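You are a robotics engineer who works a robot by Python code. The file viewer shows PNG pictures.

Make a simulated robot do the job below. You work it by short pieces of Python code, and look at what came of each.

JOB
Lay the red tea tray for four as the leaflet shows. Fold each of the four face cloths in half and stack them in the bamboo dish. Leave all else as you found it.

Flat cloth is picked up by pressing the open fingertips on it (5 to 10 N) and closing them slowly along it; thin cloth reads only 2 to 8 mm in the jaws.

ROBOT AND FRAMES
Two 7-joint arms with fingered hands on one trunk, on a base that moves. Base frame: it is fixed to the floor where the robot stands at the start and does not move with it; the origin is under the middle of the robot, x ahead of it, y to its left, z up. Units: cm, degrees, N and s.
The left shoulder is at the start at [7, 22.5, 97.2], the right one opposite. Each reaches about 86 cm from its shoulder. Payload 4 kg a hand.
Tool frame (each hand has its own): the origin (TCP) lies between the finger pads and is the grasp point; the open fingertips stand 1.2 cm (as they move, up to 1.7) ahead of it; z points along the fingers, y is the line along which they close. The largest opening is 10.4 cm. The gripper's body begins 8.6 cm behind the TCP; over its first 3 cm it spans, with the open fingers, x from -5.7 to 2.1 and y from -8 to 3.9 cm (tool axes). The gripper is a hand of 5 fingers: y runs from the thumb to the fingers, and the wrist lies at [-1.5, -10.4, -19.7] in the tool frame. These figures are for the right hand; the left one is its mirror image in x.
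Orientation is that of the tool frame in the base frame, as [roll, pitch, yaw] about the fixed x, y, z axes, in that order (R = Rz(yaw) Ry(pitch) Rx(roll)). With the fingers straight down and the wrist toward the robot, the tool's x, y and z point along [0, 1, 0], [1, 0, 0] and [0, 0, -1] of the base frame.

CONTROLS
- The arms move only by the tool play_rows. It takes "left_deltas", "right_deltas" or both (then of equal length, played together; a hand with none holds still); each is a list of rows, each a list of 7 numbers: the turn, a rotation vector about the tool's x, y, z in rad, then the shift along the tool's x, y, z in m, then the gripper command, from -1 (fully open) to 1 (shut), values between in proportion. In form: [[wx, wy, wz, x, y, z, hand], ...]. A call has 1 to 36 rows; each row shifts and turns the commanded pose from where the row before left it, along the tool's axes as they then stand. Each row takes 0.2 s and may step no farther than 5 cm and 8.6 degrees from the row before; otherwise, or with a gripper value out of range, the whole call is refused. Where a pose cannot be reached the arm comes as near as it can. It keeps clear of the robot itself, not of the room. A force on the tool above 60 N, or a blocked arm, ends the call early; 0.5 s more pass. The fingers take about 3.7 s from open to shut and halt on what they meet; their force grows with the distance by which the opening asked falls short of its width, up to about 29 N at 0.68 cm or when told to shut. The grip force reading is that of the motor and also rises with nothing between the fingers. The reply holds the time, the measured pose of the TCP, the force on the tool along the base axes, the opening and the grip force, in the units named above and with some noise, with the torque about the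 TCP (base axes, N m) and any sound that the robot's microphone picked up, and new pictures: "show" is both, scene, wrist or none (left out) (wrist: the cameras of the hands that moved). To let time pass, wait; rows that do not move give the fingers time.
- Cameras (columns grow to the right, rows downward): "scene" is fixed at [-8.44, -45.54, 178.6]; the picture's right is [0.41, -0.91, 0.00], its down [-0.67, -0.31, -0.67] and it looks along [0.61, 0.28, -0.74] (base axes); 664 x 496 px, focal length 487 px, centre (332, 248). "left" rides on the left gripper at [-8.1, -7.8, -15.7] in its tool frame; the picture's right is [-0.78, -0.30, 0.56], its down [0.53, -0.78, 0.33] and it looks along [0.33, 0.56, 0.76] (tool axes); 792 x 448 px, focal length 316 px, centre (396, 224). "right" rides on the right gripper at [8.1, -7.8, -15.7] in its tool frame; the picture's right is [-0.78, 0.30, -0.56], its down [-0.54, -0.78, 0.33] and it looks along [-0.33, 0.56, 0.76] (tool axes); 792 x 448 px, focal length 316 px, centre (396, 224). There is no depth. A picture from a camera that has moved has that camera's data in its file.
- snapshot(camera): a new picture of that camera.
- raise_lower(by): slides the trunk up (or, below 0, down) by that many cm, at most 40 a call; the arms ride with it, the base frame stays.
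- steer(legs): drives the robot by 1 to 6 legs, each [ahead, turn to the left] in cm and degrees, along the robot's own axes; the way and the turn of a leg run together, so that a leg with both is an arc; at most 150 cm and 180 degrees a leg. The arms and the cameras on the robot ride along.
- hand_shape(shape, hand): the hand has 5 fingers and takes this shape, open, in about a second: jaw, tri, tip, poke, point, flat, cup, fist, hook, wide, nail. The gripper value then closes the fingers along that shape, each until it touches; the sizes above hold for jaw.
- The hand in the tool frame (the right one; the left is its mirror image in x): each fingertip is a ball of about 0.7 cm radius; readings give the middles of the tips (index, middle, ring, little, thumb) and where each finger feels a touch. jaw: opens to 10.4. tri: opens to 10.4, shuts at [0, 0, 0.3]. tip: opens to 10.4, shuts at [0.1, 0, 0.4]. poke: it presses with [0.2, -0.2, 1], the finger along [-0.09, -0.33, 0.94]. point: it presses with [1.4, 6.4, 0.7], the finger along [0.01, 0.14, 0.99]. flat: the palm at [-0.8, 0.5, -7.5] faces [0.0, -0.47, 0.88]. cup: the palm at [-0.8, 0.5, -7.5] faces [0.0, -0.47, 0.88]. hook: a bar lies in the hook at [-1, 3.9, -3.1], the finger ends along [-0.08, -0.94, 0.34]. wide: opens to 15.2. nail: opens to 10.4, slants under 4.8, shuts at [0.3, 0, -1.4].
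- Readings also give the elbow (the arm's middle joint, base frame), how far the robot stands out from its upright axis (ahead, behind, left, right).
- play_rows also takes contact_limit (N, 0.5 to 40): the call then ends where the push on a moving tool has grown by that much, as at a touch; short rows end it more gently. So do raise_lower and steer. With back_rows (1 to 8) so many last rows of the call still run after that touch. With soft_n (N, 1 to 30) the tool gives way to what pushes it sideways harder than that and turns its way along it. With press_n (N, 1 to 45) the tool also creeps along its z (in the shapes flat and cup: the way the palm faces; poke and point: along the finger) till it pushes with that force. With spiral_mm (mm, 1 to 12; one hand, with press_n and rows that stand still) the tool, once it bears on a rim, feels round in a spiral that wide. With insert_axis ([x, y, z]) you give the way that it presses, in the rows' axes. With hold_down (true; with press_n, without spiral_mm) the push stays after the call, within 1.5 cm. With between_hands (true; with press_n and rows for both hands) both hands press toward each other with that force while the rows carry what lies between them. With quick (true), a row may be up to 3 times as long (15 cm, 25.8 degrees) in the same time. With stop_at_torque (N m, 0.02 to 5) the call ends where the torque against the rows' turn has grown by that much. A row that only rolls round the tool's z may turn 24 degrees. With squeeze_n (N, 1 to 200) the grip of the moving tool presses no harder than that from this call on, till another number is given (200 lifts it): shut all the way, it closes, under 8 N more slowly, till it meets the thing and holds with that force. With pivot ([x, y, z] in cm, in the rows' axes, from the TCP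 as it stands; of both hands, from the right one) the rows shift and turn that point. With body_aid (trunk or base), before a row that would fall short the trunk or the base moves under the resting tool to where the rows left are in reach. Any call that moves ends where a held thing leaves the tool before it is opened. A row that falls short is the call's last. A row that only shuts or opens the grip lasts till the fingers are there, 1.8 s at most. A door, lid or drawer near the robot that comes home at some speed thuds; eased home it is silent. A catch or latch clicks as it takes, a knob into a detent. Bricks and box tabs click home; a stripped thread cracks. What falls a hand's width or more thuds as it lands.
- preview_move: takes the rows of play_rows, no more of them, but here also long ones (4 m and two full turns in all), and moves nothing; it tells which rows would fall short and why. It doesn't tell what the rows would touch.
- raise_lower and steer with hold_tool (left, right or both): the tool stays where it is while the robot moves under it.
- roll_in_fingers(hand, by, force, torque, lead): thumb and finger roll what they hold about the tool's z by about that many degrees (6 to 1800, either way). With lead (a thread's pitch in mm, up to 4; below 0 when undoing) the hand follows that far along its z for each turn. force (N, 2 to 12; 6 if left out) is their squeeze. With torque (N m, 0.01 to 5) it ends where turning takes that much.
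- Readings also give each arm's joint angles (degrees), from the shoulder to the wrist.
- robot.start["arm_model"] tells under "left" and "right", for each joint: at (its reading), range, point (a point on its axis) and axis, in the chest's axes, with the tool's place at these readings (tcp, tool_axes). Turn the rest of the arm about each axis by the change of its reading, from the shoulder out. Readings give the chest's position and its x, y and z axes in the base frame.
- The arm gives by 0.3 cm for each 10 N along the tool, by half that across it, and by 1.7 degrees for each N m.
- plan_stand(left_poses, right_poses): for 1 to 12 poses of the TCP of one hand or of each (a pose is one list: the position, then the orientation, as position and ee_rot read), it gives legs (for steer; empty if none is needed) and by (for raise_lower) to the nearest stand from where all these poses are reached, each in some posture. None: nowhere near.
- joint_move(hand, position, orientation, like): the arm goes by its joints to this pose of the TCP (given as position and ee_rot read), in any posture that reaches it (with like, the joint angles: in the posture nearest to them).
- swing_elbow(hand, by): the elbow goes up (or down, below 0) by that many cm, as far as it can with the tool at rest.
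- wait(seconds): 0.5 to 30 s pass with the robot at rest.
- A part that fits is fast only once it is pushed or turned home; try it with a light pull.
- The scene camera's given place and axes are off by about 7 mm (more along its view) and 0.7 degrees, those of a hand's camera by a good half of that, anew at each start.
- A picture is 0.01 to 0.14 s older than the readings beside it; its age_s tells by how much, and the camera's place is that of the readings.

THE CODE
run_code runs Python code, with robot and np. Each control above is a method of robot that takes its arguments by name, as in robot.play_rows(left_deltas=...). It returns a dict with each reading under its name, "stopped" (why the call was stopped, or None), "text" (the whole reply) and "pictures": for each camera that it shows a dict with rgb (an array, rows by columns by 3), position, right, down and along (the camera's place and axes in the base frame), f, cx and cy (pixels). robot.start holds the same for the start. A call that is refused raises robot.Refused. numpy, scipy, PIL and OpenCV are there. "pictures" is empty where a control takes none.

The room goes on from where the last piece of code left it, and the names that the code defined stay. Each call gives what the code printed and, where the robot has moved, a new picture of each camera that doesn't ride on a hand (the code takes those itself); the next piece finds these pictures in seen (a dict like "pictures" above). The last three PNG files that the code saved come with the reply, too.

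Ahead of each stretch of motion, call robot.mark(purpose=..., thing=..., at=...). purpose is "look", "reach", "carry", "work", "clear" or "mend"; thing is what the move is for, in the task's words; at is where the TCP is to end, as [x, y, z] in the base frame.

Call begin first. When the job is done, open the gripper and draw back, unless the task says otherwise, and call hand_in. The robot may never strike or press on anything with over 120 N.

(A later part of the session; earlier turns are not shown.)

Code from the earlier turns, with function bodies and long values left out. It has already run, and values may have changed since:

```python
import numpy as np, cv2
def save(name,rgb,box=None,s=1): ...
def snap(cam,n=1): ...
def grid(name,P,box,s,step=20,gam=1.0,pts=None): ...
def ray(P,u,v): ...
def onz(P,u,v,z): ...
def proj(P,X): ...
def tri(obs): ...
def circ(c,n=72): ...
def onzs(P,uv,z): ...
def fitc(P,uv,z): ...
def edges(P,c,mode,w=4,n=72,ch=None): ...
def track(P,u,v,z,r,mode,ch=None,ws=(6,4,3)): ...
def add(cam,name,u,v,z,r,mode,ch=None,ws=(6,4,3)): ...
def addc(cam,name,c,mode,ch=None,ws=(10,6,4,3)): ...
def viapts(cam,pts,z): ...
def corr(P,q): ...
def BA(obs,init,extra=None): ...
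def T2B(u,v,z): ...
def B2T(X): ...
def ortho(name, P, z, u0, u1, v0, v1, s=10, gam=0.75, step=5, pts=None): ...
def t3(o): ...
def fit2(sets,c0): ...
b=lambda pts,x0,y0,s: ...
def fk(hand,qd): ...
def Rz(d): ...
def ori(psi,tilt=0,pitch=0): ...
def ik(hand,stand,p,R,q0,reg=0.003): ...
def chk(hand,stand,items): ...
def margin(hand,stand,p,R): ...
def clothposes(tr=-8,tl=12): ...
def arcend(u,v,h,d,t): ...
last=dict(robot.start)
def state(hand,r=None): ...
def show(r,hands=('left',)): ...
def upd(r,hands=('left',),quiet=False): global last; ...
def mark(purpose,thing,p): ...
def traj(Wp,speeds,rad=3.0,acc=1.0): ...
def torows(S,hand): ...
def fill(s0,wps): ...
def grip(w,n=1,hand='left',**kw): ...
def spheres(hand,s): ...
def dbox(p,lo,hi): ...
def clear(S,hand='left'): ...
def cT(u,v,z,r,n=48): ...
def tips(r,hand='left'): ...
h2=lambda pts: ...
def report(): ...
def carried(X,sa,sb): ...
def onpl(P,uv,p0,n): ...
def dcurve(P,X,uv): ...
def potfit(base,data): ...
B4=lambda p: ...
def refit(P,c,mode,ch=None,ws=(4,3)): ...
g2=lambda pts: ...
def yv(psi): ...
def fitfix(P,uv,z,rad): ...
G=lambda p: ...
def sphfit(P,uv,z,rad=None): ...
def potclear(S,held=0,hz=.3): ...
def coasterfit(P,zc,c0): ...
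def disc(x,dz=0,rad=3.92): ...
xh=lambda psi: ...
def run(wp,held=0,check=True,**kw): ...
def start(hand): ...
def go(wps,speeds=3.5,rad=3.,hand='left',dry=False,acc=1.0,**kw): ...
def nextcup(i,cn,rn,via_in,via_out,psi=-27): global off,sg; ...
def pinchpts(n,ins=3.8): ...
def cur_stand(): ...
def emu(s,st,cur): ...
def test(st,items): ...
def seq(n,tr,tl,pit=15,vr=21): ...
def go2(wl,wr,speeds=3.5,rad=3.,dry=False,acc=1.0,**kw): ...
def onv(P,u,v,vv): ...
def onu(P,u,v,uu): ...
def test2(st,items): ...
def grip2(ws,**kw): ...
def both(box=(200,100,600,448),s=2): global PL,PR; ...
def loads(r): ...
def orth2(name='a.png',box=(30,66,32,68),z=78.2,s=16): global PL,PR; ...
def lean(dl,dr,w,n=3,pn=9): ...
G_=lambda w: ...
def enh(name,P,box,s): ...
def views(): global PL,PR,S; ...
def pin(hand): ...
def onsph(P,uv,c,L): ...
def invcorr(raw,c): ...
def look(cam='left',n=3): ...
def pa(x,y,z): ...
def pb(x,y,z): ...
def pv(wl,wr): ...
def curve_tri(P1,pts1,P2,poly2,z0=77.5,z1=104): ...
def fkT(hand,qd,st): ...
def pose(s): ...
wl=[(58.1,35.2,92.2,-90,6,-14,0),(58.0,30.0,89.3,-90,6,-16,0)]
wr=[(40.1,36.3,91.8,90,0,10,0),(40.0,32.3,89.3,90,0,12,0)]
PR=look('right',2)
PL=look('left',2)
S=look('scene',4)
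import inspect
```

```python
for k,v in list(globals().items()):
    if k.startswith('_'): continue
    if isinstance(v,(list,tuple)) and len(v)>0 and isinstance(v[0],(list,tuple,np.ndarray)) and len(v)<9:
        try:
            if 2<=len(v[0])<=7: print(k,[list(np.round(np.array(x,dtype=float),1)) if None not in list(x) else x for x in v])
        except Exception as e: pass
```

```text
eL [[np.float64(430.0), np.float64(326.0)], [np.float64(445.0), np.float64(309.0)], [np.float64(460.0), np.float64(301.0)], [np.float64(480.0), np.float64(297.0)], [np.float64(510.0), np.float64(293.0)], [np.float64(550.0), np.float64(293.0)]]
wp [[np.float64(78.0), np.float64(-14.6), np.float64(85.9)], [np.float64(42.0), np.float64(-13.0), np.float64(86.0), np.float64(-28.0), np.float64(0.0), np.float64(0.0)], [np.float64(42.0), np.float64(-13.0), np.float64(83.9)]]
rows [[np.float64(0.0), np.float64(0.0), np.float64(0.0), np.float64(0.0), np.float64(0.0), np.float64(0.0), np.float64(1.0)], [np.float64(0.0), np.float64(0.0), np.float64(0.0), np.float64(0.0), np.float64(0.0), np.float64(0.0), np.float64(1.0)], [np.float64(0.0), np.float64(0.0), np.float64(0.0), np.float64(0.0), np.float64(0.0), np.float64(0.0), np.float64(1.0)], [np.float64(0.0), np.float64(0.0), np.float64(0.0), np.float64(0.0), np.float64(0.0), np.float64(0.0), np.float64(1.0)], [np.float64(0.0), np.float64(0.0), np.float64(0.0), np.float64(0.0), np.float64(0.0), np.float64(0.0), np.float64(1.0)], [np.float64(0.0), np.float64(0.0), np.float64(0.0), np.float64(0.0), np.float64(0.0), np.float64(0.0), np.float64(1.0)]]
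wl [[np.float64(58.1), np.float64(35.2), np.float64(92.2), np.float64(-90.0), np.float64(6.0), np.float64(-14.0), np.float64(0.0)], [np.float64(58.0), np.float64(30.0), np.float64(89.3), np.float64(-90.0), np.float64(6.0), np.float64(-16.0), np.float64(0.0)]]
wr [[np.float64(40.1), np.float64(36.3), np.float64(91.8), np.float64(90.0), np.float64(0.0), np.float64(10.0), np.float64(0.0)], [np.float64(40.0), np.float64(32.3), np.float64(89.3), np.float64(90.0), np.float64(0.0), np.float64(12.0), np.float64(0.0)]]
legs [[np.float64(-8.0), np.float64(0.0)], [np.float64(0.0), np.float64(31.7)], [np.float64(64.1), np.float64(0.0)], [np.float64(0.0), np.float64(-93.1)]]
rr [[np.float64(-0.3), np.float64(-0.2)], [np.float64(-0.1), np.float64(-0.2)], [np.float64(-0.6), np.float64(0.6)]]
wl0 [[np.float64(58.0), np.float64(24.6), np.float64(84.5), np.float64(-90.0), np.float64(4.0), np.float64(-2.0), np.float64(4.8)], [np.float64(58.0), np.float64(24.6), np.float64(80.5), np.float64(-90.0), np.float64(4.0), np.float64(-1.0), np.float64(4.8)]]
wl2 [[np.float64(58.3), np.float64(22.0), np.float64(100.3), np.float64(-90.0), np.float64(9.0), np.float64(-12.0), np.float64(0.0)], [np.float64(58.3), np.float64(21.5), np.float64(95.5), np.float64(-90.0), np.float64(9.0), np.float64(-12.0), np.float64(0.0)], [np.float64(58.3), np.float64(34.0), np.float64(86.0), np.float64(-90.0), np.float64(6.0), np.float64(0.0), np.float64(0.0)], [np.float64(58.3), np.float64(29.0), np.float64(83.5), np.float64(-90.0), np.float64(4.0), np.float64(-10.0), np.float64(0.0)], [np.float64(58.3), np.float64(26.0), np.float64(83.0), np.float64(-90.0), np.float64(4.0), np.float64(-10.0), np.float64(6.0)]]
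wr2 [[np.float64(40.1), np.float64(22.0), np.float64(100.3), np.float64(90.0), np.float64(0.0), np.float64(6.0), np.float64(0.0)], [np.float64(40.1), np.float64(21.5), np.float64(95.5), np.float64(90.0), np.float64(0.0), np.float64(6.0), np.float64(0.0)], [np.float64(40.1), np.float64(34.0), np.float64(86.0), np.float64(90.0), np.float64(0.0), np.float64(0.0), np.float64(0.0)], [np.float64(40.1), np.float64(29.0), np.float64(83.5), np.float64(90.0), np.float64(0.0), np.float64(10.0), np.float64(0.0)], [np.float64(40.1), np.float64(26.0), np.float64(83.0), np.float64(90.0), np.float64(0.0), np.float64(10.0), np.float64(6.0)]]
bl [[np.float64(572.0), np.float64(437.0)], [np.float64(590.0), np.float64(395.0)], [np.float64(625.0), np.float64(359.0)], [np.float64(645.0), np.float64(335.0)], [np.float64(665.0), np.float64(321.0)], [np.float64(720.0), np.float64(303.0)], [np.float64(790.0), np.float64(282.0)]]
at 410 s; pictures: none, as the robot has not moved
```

```python
wl=[[58.2,24,96.5,-90,9,-15,0],[58.2,20.5,101,-90,9.5,-17,0]]
wr=[[40.1,25,96.5,90,0,12,0],[40.1,21.5,101,90,0,12,0]]
S_,ok=go2(wl,wr,[2.5,2.0],5,dry=True,acc=0.5)
print(ok)
print(last['text'])
```

```text
11 every row is in reach
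shelf clearance 3.9 at row 11 wall 27.2
shelf clearance 20.4 at row 11 wall 44.4
True
time: 409.7
left_position: [65.18, 3.14, 89.25]
left_ee_rot: [163.7, -6.0, -24.5]
left_force: [-0.1, -0.8, -3.1]
left_wrist_torque: [-0.34, 0.42, 0.19]
left_width: 0.0
left_grasp_force: 29.0
left_shape: jaw
left_fingertips: [[-0.69, 1.17, 0.64], [1.08, -0.36, 0.09], [2.72, -0.12, 0.01], [4.24, 4.02, -1.14], [-0.37, -0.28, 0.02]]
left_joint angles: [107.3, 7.5, -97.1, 89.4, 99.6, -32.5, 2.0]
left_elbow: [82.9, 46.2, 107.1]
right_position: [49.8, 12.69, 89.27]
right_ee_rot: [-168.2, -0.3, 155.4]
right_force: [0.0, 1.3, -0.2]
right_wrist_torque: [-0.2, 0.05, -0.11]
right_width: 0.0
right_grasp_force: 29.0
right_shape: jaw
right_fingertips: [[0.68, 0.47, 0.51], [-1.33, -0.03, 0.26], [-2.86, -0.09, 0.07], [-4.37, 0.14, -1.21], [0.07, -0.66, 0.07]]
right_joint angles: [124.3, 71.5, -98.7, 131.7, 130.0, -80.9, -38.6]
right_elbow: [20.7, -5.5, 104.3]
left joints allow a turn about the tool's z of: [80.0, 0.0]
right joints allow a turn about the tool's z of: [30.0, -160.0]
trunk travel left (down, up): [-47.1, 46.9]
robot x, y, heading: [36.66, 48.07, -35.3]
stands out: [54.0, 27.0, 31.0, 60.0]
chest position: [37.05, 47.98, 97.55]
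chest axes: [[0.8188, -0.5741, -0.0002], [0.5741, 0.8188, 0.0002], [0.0001, -0.0003, 1.0]]
stops so far: 2
at 410 s; pictures: scene
```

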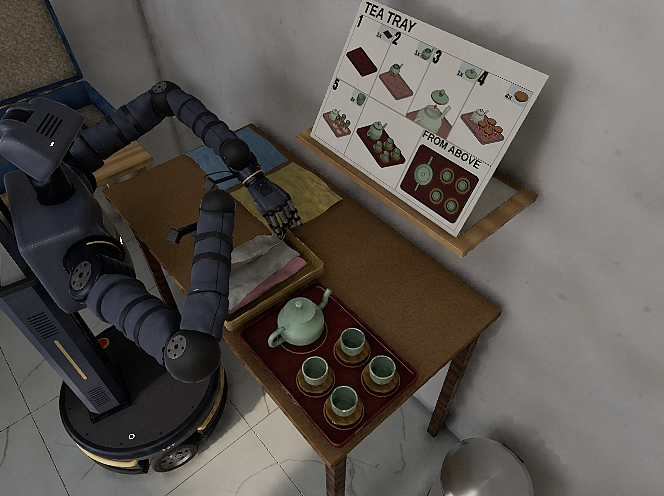

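```python
mark('mend','white face cloth',(49,21,101))
r=go2(wl,wr,[2.5,2.0],5,acc=0.5)
views()
```

```text
t 412.4 stopped: None
left [ 58.12  20.52 100.98 -89.91   9.5  -16.5 ] w 0.0 gf 29.0 F [-1.  -0.7 -1.3] el [ 52.  66. 110.] q [113.4, -11.8, -85.7, 58.8, 109.2, -46.9, -10.6]
right [ 40.14  21.44 101.01  89.99  -0.1   12.  ] w 0.0 gf 28.7 F [-0.7  0.5 -1. ] el [ 19.   4. 105.] q [134.0, 74.0, -93.1, 108.2, 138.8, -107.5, -49.2]
   left joints allow a turn about the tool's z of : [20.0, -40.0]
   right joints allow a turn about the tool's z of : [150.0, -60.0]
   stops so far : 2
at 413 s; pictures: scene, a.png, b.png, c.png
```

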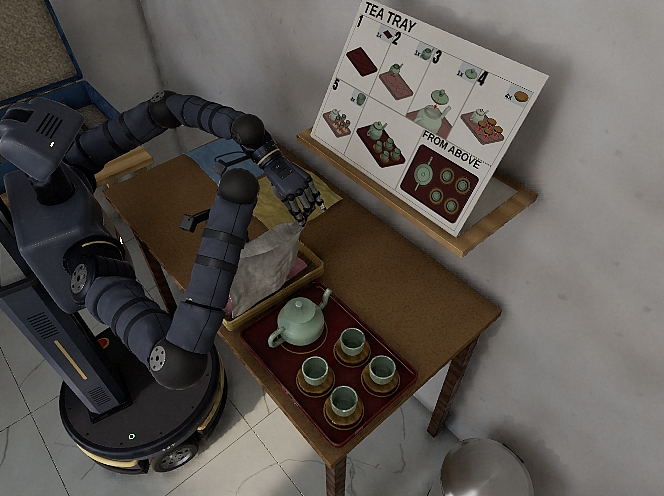

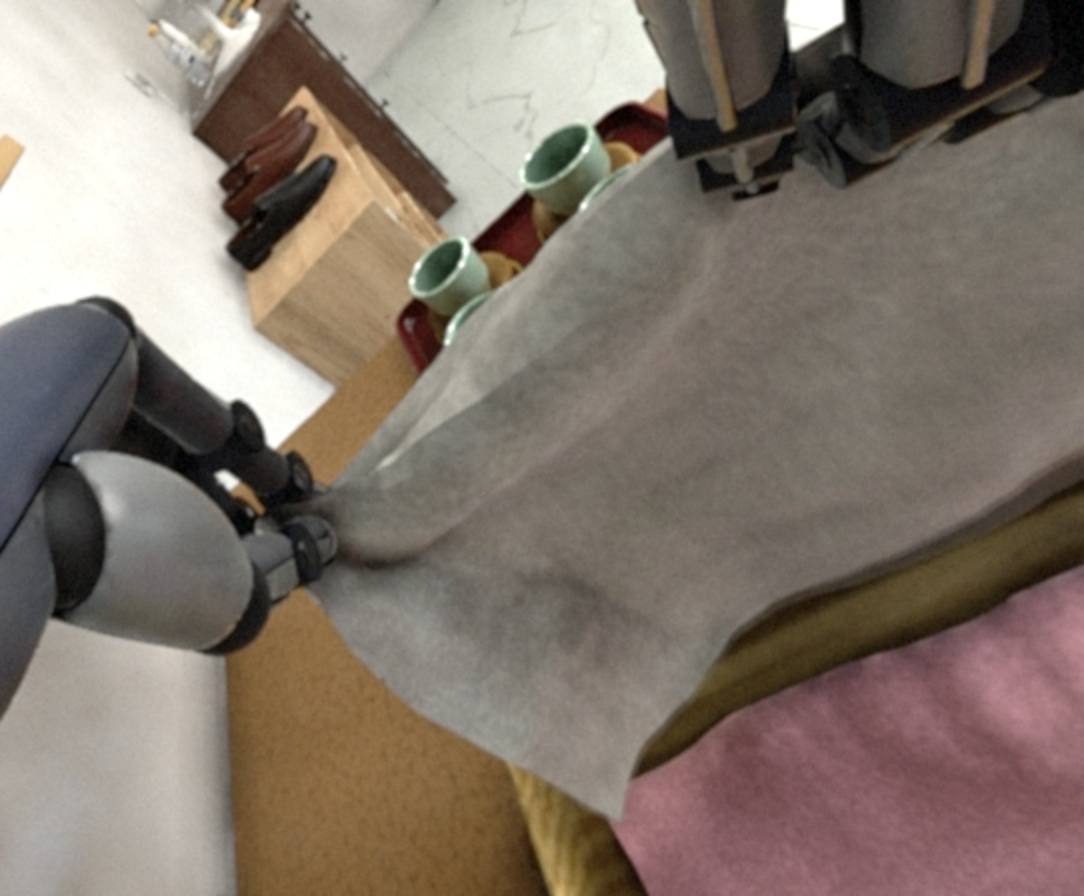

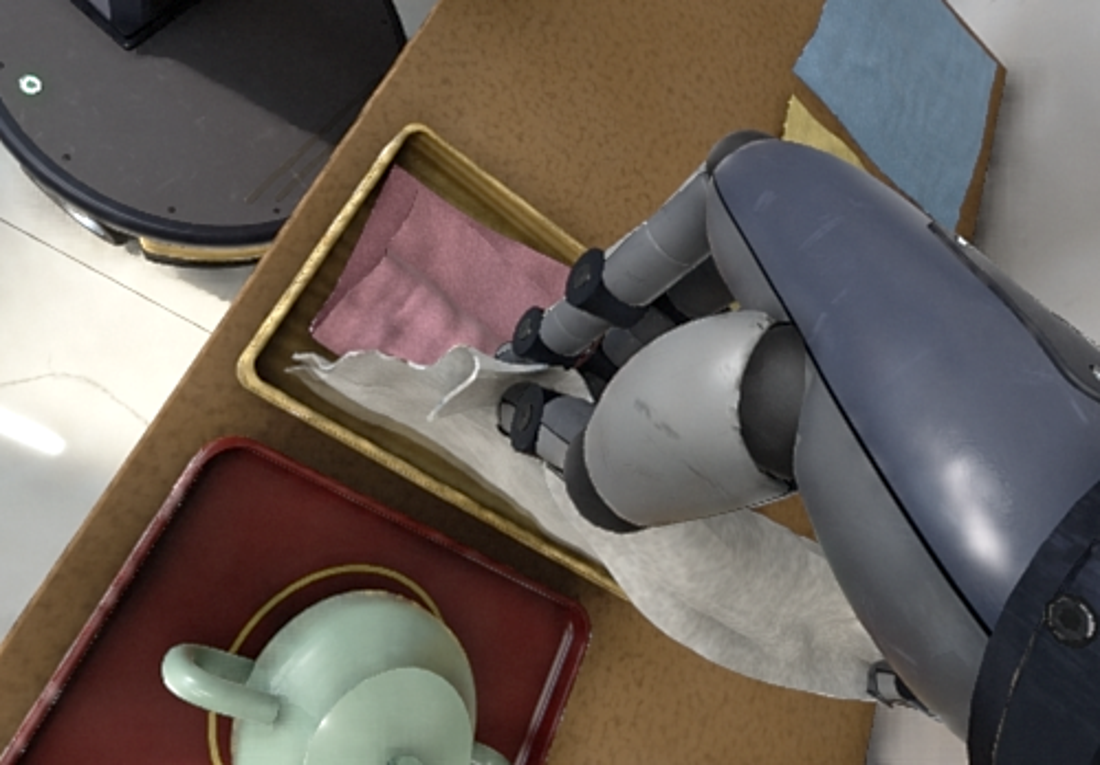

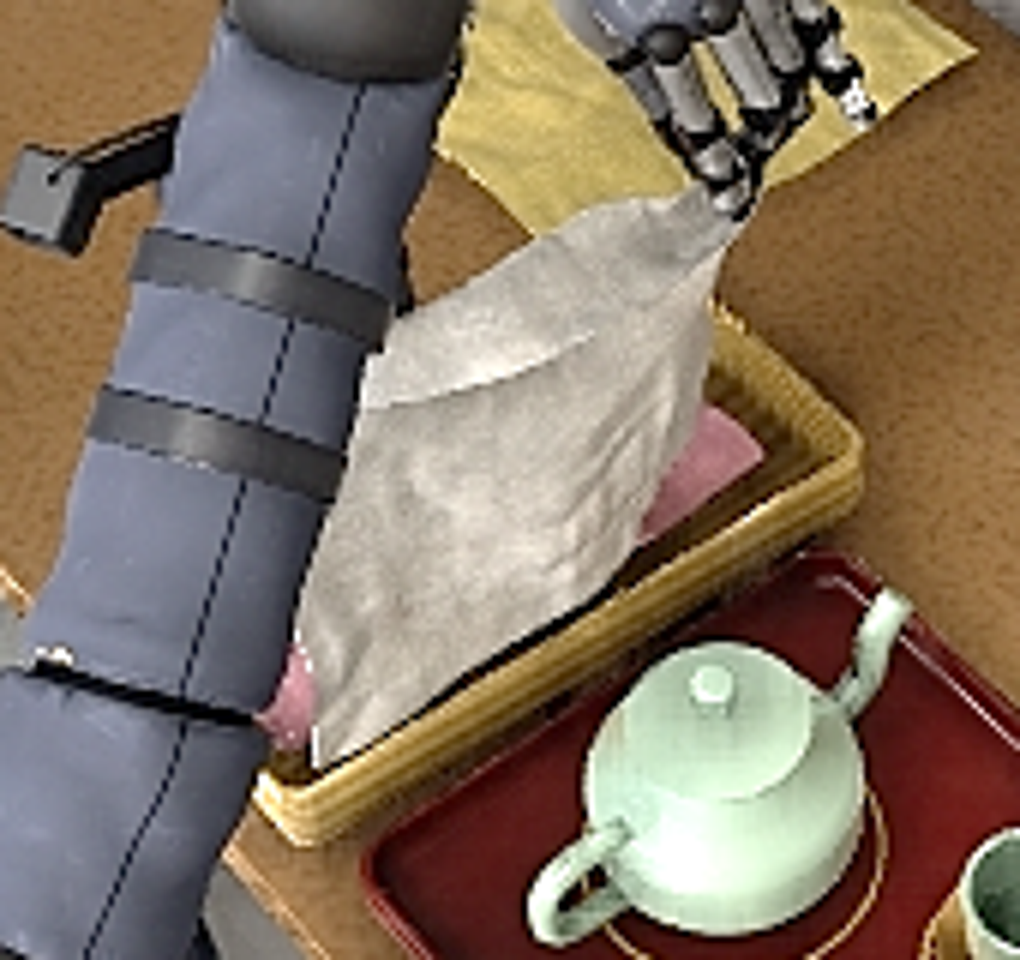

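```python
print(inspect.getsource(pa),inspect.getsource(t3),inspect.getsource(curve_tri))
def A(x,y): return (PL,250+x/2.0-.25,y/2.0-.25)
def Bp(x,y): return (PR,150+x/2.2-.27,100+y/2.2-.27)
def C(x,y): return (S,180+x/6-.42,190+y/6-.42)
print(t3([Bp(295,357),C(315,765)]))
for z in (80,81,82,83,84):
    print(z,'far corner',np.round(B2T(onz(*A(622,818),z)),1),'edge',np.round(B2T(onz(*A(735,632),z)),1),np.round(B2T(onz(*A(900,560),z)),1),np.round(B2T(onz(*A(1080,475),z)),1))
    print('   scene',[list(np.round(B2T(onz(*C(x,y),z)),1)[:2]) for x,y in ((315,765),(470,665),(600,590),(640,540))])
```

```text
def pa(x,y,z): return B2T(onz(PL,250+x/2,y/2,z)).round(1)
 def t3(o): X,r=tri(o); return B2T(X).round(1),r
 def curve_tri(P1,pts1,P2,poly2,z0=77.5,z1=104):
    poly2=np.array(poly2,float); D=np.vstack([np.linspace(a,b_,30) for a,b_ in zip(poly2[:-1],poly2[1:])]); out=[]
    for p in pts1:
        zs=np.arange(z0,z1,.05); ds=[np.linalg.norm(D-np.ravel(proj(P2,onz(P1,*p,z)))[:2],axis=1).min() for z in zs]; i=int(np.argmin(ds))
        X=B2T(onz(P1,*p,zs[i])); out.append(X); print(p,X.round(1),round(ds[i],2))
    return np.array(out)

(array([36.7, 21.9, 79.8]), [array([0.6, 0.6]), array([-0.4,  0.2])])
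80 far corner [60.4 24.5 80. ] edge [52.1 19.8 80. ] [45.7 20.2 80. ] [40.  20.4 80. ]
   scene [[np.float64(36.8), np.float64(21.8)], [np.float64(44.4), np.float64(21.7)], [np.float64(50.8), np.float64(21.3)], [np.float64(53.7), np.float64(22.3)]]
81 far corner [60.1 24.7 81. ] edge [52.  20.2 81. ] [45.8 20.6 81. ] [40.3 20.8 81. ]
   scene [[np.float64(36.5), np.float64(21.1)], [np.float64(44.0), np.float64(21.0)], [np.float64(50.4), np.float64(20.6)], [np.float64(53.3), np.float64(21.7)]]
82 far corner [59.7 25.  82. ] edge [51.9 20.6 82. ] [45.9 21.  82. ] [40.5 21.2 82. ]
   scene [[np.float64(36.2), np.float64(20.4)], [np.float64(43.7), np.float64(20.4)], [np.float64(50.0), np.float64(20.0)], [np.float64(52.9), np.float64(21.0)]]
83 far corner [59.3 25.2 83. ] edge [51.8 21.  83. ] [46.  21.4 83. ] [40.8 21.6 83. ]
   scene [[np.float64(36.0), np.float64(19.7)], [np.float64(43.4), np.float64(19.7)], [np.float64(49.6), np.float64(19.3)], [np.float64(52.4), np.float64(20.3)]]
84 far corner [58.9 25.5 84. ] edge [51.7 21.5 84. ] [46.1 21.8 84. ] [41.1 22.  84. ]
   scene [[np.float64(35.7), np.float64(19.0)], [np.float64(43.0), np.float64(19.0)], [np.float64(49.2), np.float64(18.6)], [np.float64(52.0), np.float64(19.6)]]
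at 413 s; pictures: none, as the robot has not moved
```

```python
wl=[[58.3,17.8,101.6,-90,10,-21,0]]
wr=[[40.1,21.3,101.3,90,0,12,0]]
S_,ok=go2(wl,wr,1.5,3,dry=True,acc=0.5)
if ok:
    mark('carry','white face cloth',(49,19.5,101.5))
    r=go2(wl,wr,1.5,3,acc=0.5)
    views()
```

```text
5 every row is in reach
shelf clearance 3.7 at row 5 wall 27.4
shelf clearance 20.3 at row 5 wall 44.4
t 414.6 stopped: None
left [ 58.22  17.76 101.6  -89.91   9.8  -20.8 ] w 0.0 gf 29.1 F [-1.3  0.  -1.3] el [ 51.  64. 109.] q [111.5, -15.2, -83.8, 53.9, 108.3, -43.9, -13.3]
right [ 40.15  21.3  101.29  89.99  -0.1   12.  ] w 0.0 gf 28.8 F [ 0.4  0.2 -0.2] el [ 19.   4. 105.] q [134.1, 73.8, -92.9, 107.6, 138.9, -108.0, -49.3]
   left joints allow a turn about the tool's z of : [10.0, -30.0]
   right joints allow a turn about the tool's z of : [140.0, -50.0]
   stops so far : 2
at 415 s; pictures: scene, a.png, b.png, c.png
```

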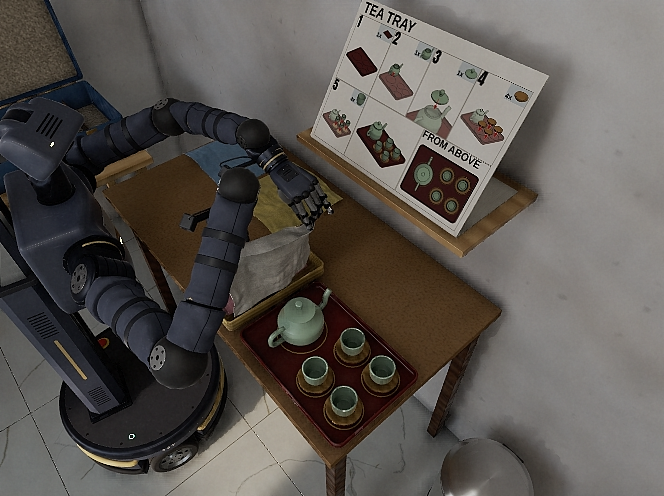

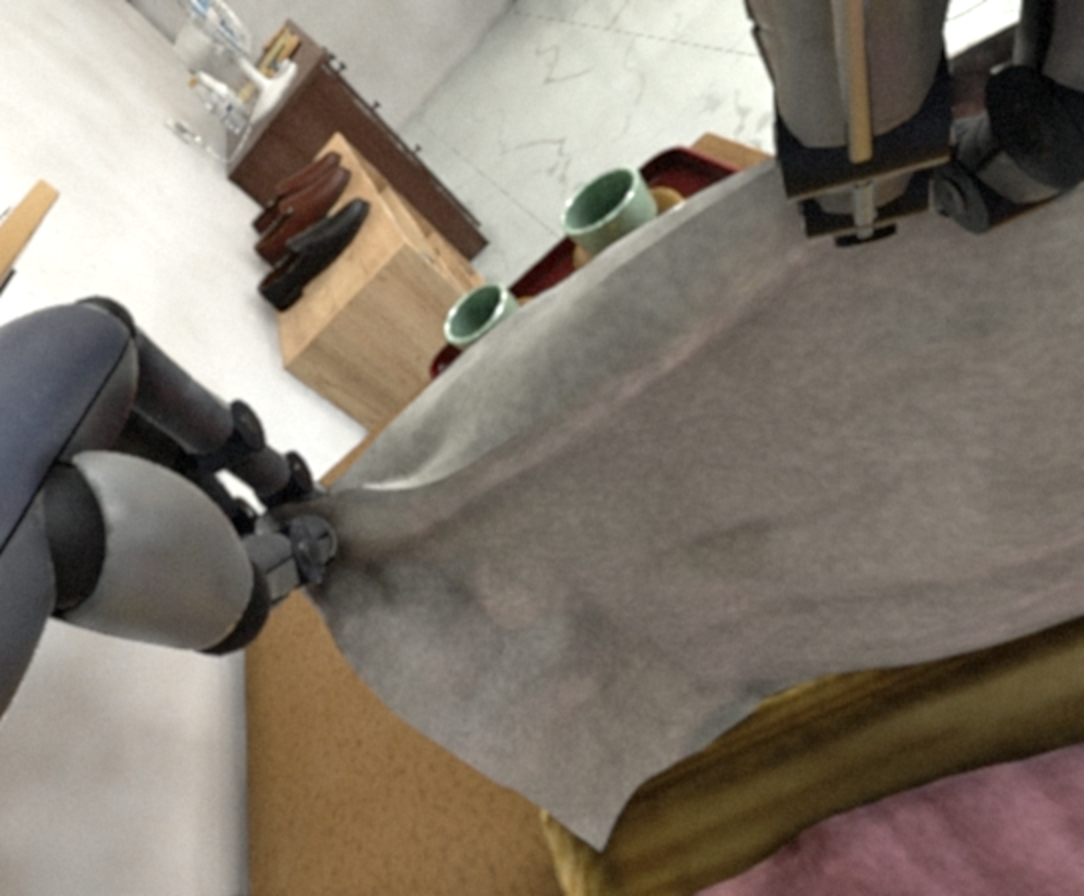

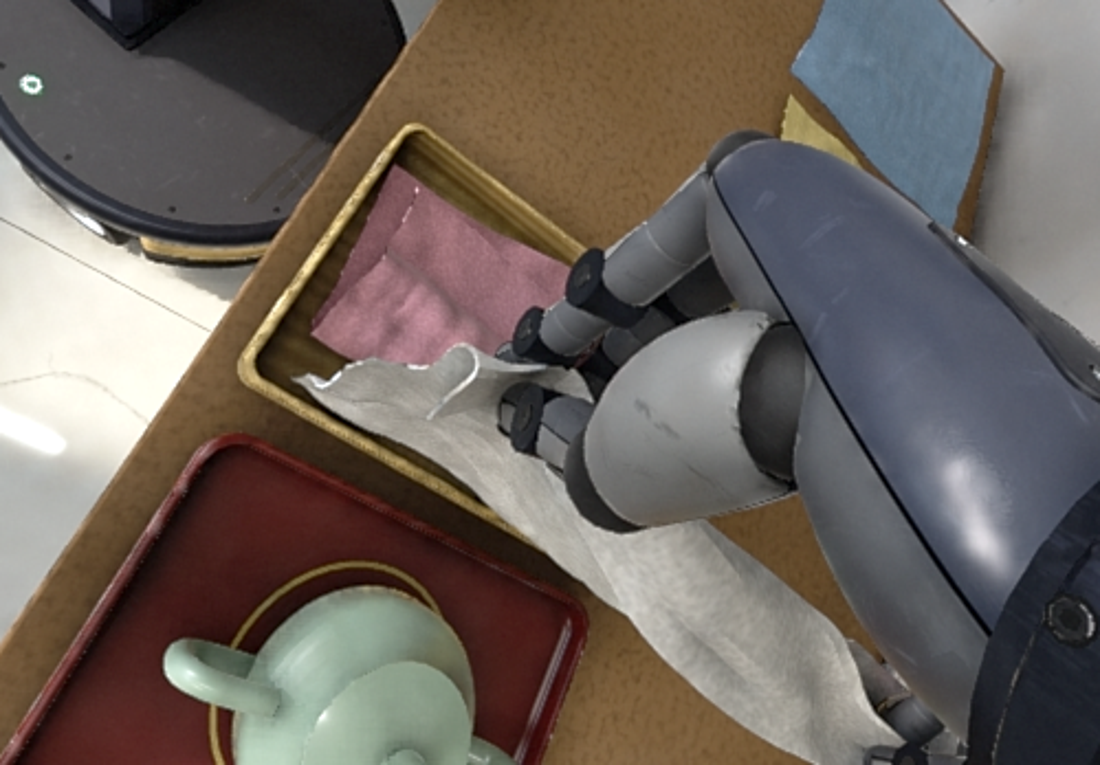

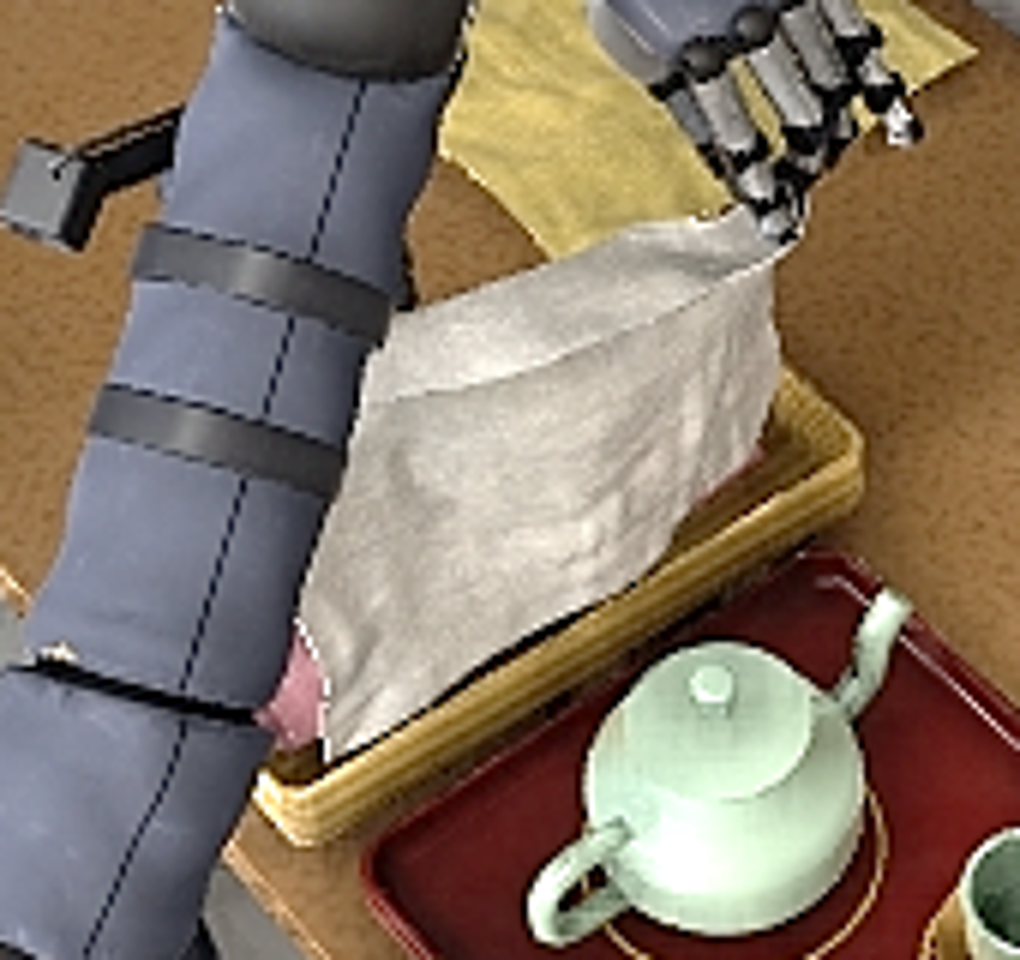

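```python
print('near',t3([Bp(297,378),C(328,762)]))
print('far',t3([A(601,850),C(760,445)]))
for z in (80,81,82,83):
    print(z,'far corner',np.round(B2T(onz(*A(601,850),z)),1),'edge',np.round(B2T(onz(*A(640,785),z)),1),np.round(B2T(onz(*A(770,695),z)),1),np.round(B2T(onz(*A(1080,615),z)),1))
    print('   scene',[np.round(B2T(onz(*C(x,y),z)),1)[:2].tolist() for x,y in ((328,762),(470,665),(660,565),(685,515),(755,445))])
```

```text
near (array([37.1, 20.8, 81. ]), [array([-0.8, -0.7]), array([ 0.5, -0.2])])
far (array([60.6, 21.7, 82.3]), [array([ 8.8, -1.5]), array([ 1.9, -1.8])])
80 far corner [62.4 20.8 80. ] edge [59.5 19.1 80. ] [52.8 18.1 80. ] [43.6 20.  80. ]
   scene [[37.2, 21.5], [44.4, 21.7], [53.5, 20.7], [56.1, 22.2], [60.9, 23.3]]
81 far corner [61.9 21.1 81. ] edge [59.1 19.5 81. ] [52.7 18.5 81. ] [43.7 20.3 81. ]
   scene [[37.0, 20.9], [44.0, 21.0], [53.1, 20.0], [55.6, 21.5], [60.3, 22.6]]
82 far corner [61.5 21.4 82. ] edge [58.8 19.9 82. ] [52.6 18.9 82. ] [43.9 20.7 82. ]
   scene [[36.7, 20.2], [43.7, 20.4], [52.7, 19.4], [55.1, 20.8], [59.8, 21.9]]
83 far corner [61.1 21.7 83. ] edge [58.4 20.2 83. ] [52.4 19.4 83. ] [44. 21. 83.]
   scene [[36.4, 19.5], [43.4, 19.7], [52.3, 18.7], [54.7, 20.1], [59.3, 21.2]]
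at 415 s; pictures: none, as the robot has not moved
```

```python
wl=[[58.3,20.3,98.3,-90,9,-17,0],[58.1,30.5,89.5,-90,6,-10,0]]
wr=[[40.1,23.0,98.3,90,0,11,0],[40.1,31.3,89.5,90,0,10,0]]
S_,ok=go2(wl,wr,[1.5,2.0],3,dry=True,acc=0.4)
if ok:
    mark('work','white face cloth',(49,31,89.5))
    r=go2(wl,wr,[1.5,2.0],3,acc=0.4)
    views()
```

```text
14 every row is in reach
shelf clearance 3.8 at row 0 wall 27.0
shelf clearance 20.3 at row 0 wall 44.4
t 418.3 stopped: None
left [ 58.14  30.48  89.52 -90.21   6.   -10.3 ] w 0.0 gf 29.2 F [-0.   0.1 -2.4] el [ 56.  75. 108.] q [108.7, 5.2, -96.1, 85.8, 103.4, -40.0, -0.6]
right [40.11 31.35 89.5  90.29  0.1   9.8 ] w 0.0 gf 29.3 F [-0.5 -0.6  1.5] el [ 20.   3. 104.] q [125.3, 73.9, -100.1, 130.5, 131.4, -81.5, -42.0]
   left joints allow a turn about the tool's z of : [70.0, -80.0]
   right joints allow a turn about the tool's z of : [40.0, -160.0]
   stops so far : 2
at 418 s; pictures: scene, a.png, b.png, c.png
```

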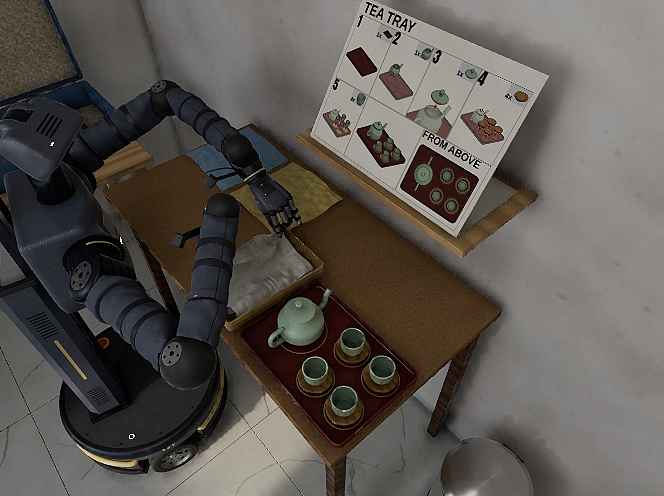

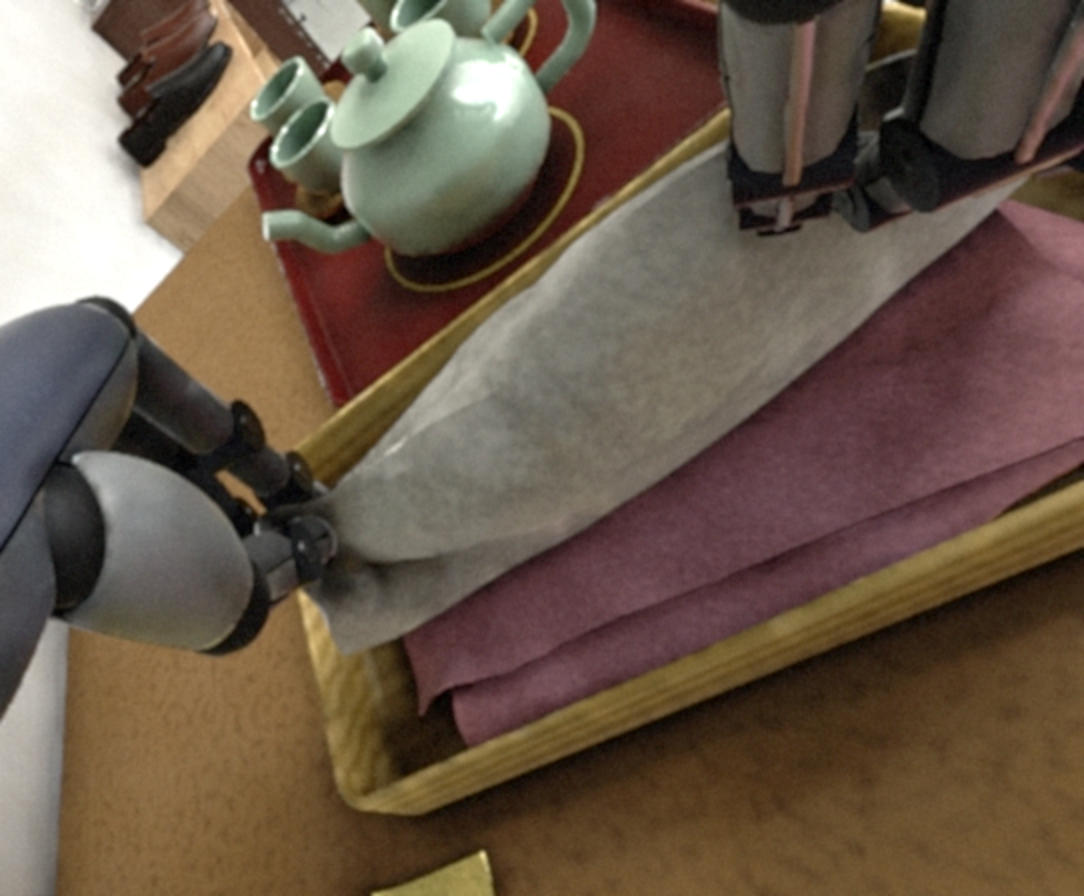

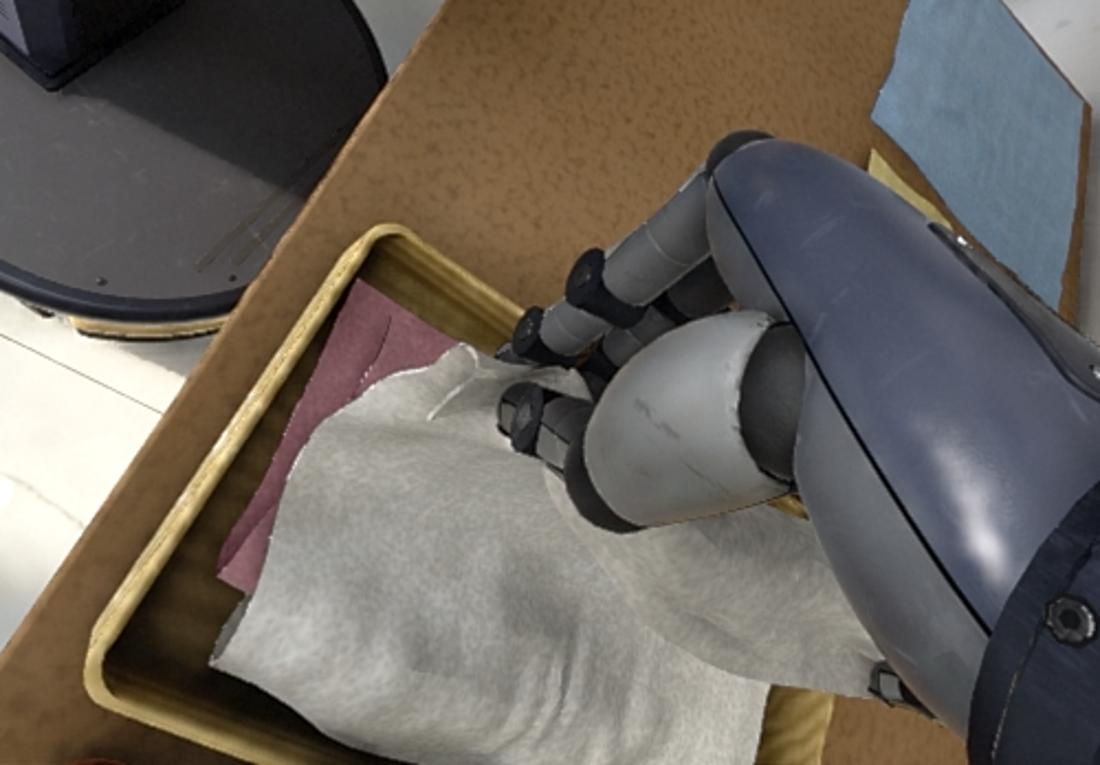

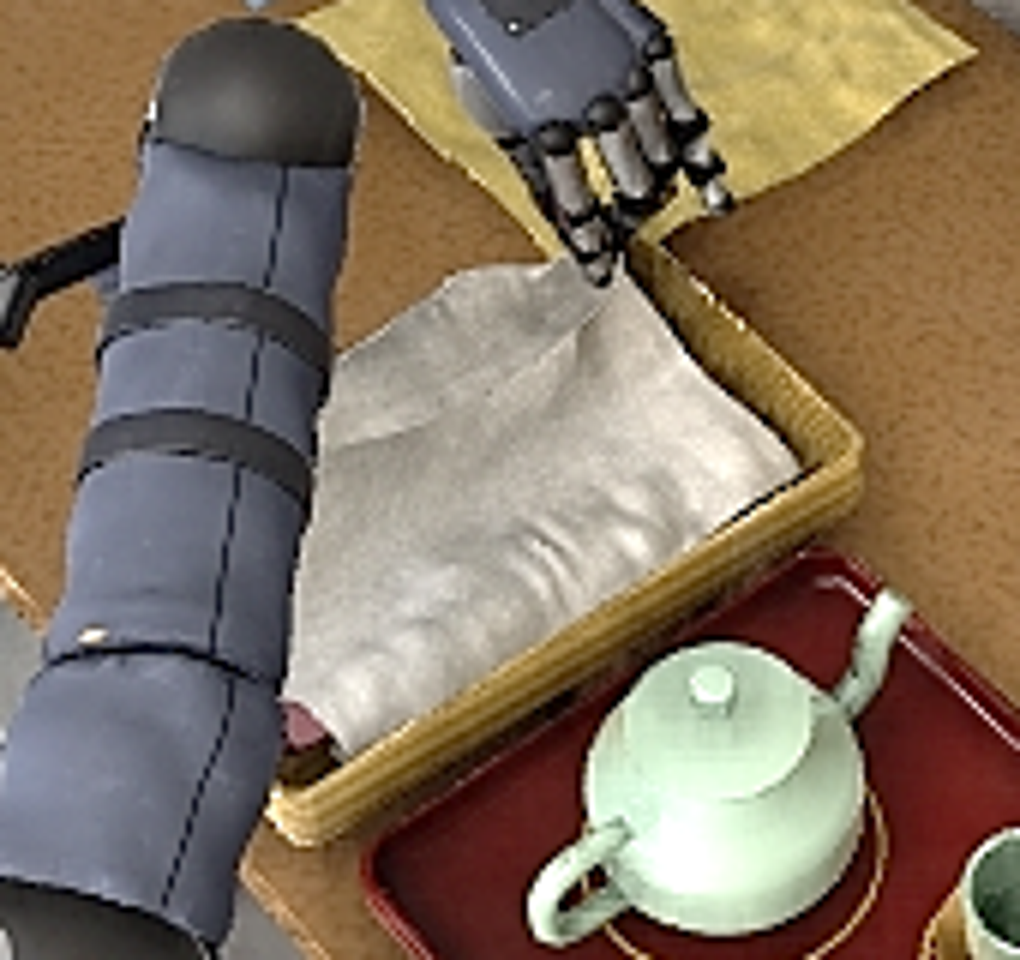

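```python
grid('a.png',PR,(190,290,400,448),5,gam=0.7)
grid('b.png',S,(215,240,330,335),9,gam=0.9,step=10)
print(t3([Bp(212,665),C(348,757)]))
for z in (79,80,81,82): print(z,[np.round(B2T(onz(*Bp(x,y),z)),1)[:2].tolist() for x,y in ((212,665),(248,595),(272,535),(295,455),(365,392))])
```

```text
(array([37.9, 21. , 80.3]), [array([-0.4, -0.2]), array([ 0.1, -0.1])])
79 [[38.3, 20.7], [38.2, 23.0], [37.9, 25.0], [37.2, 27.7], [38.3, 30.9]]
80 [[38.0, 20.9], [38.0, 23.1], [37.7, 25.0], [37.0, 27.6], [38.1, 30.7]]
81 [[37.8, 21.1], [37.7, 23.2], [37.5, 25.1], [36.8, 27.6], [37.9, 30.5]]
82 [[37.6, 21.3], [37.5, 23.3], [37.3, 25.1], [36.6, 27.5], [37.7, 30.4]]
at 418 s; pictures: a.png, b.png
```

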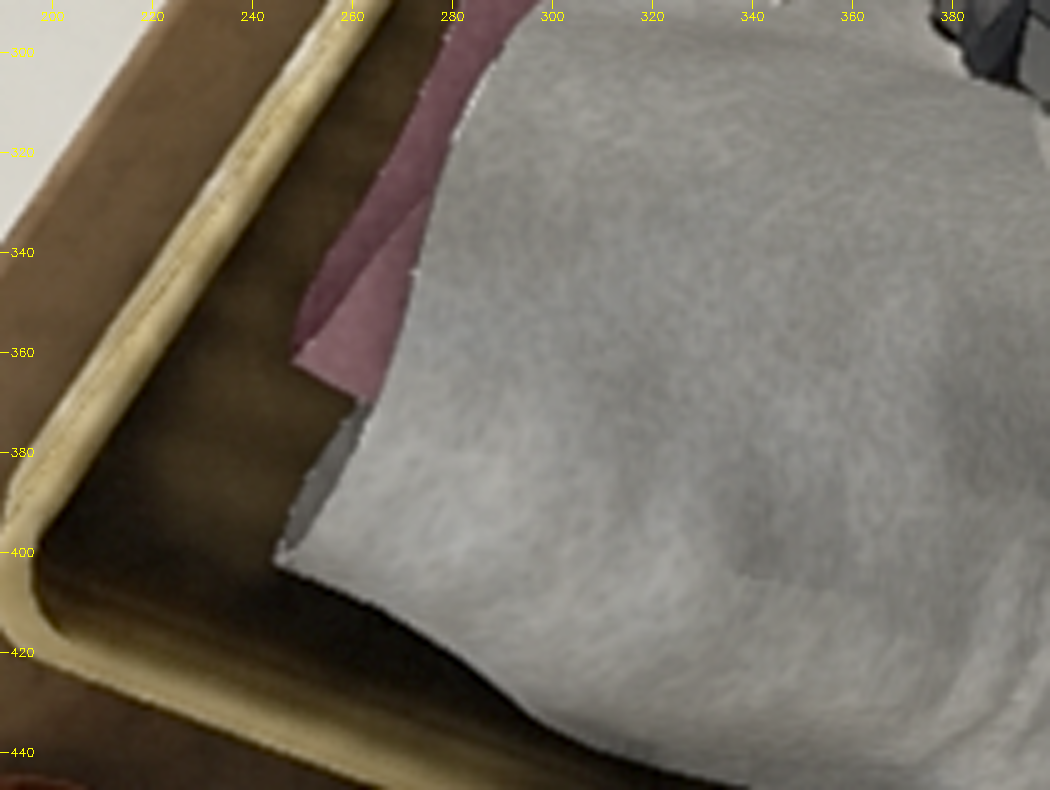

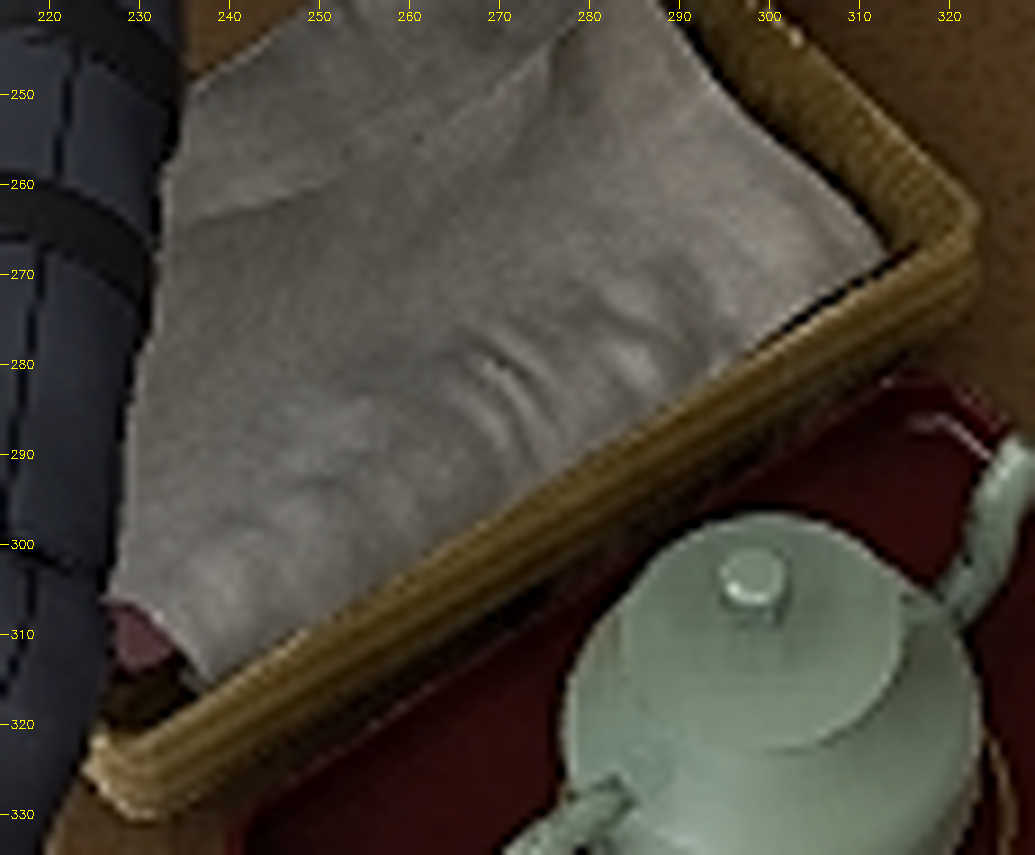

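```python
wl=[[58.1,34.2,89.8,-90,6,-8,0]]
wr=[[40.1,36.0,89.8,90,0,8,0]]
S_,ok=go2(wl,wr,1.2,3,dry=True,acc=0.4)
if ok:
    mark('work','white face cloth',(49,35,89.8))
    r=go2(wl,wr,1.2,3,acc=0.4)
    views()
    grid('a.png',PR,(190,260,500,448),3.5,gam=0.7)
```

```text
7 every row is in reach
shelf clearance 10.6 at row 0 wall 27.0
shelf clearance 21.0 at row 0 wall 44.4
t 419.9 stopped: None
left [ 58.1   34.2   89.81 -89.91   6.1   -8.2 ] w 0.0 gf 29.3 F [-0.1  1.2 -2.4] el [ 56.  78. 109.] q [110.9, 10.4, -97.0, 91.7, 104.2, -41.4, 0.2]
right [40.12 36.01 89.79 89.89  0.3   8.  ] w 0.0 gf 28.7 F [-0.5  0.4 -0.6] el [ 23.   4. 106.] q [124.4, 67.7, -98.6, 132.8, 132.2, -74.4, -35.2]
   left joints allow a turn about the tool's z of : [90.0, -90.0]
   right joints allow a turn about the tool's z of : [30.0, -170.0]
   stops so far : 2
at 420 s; pictures: scene, b.png, c.png, a.png
```

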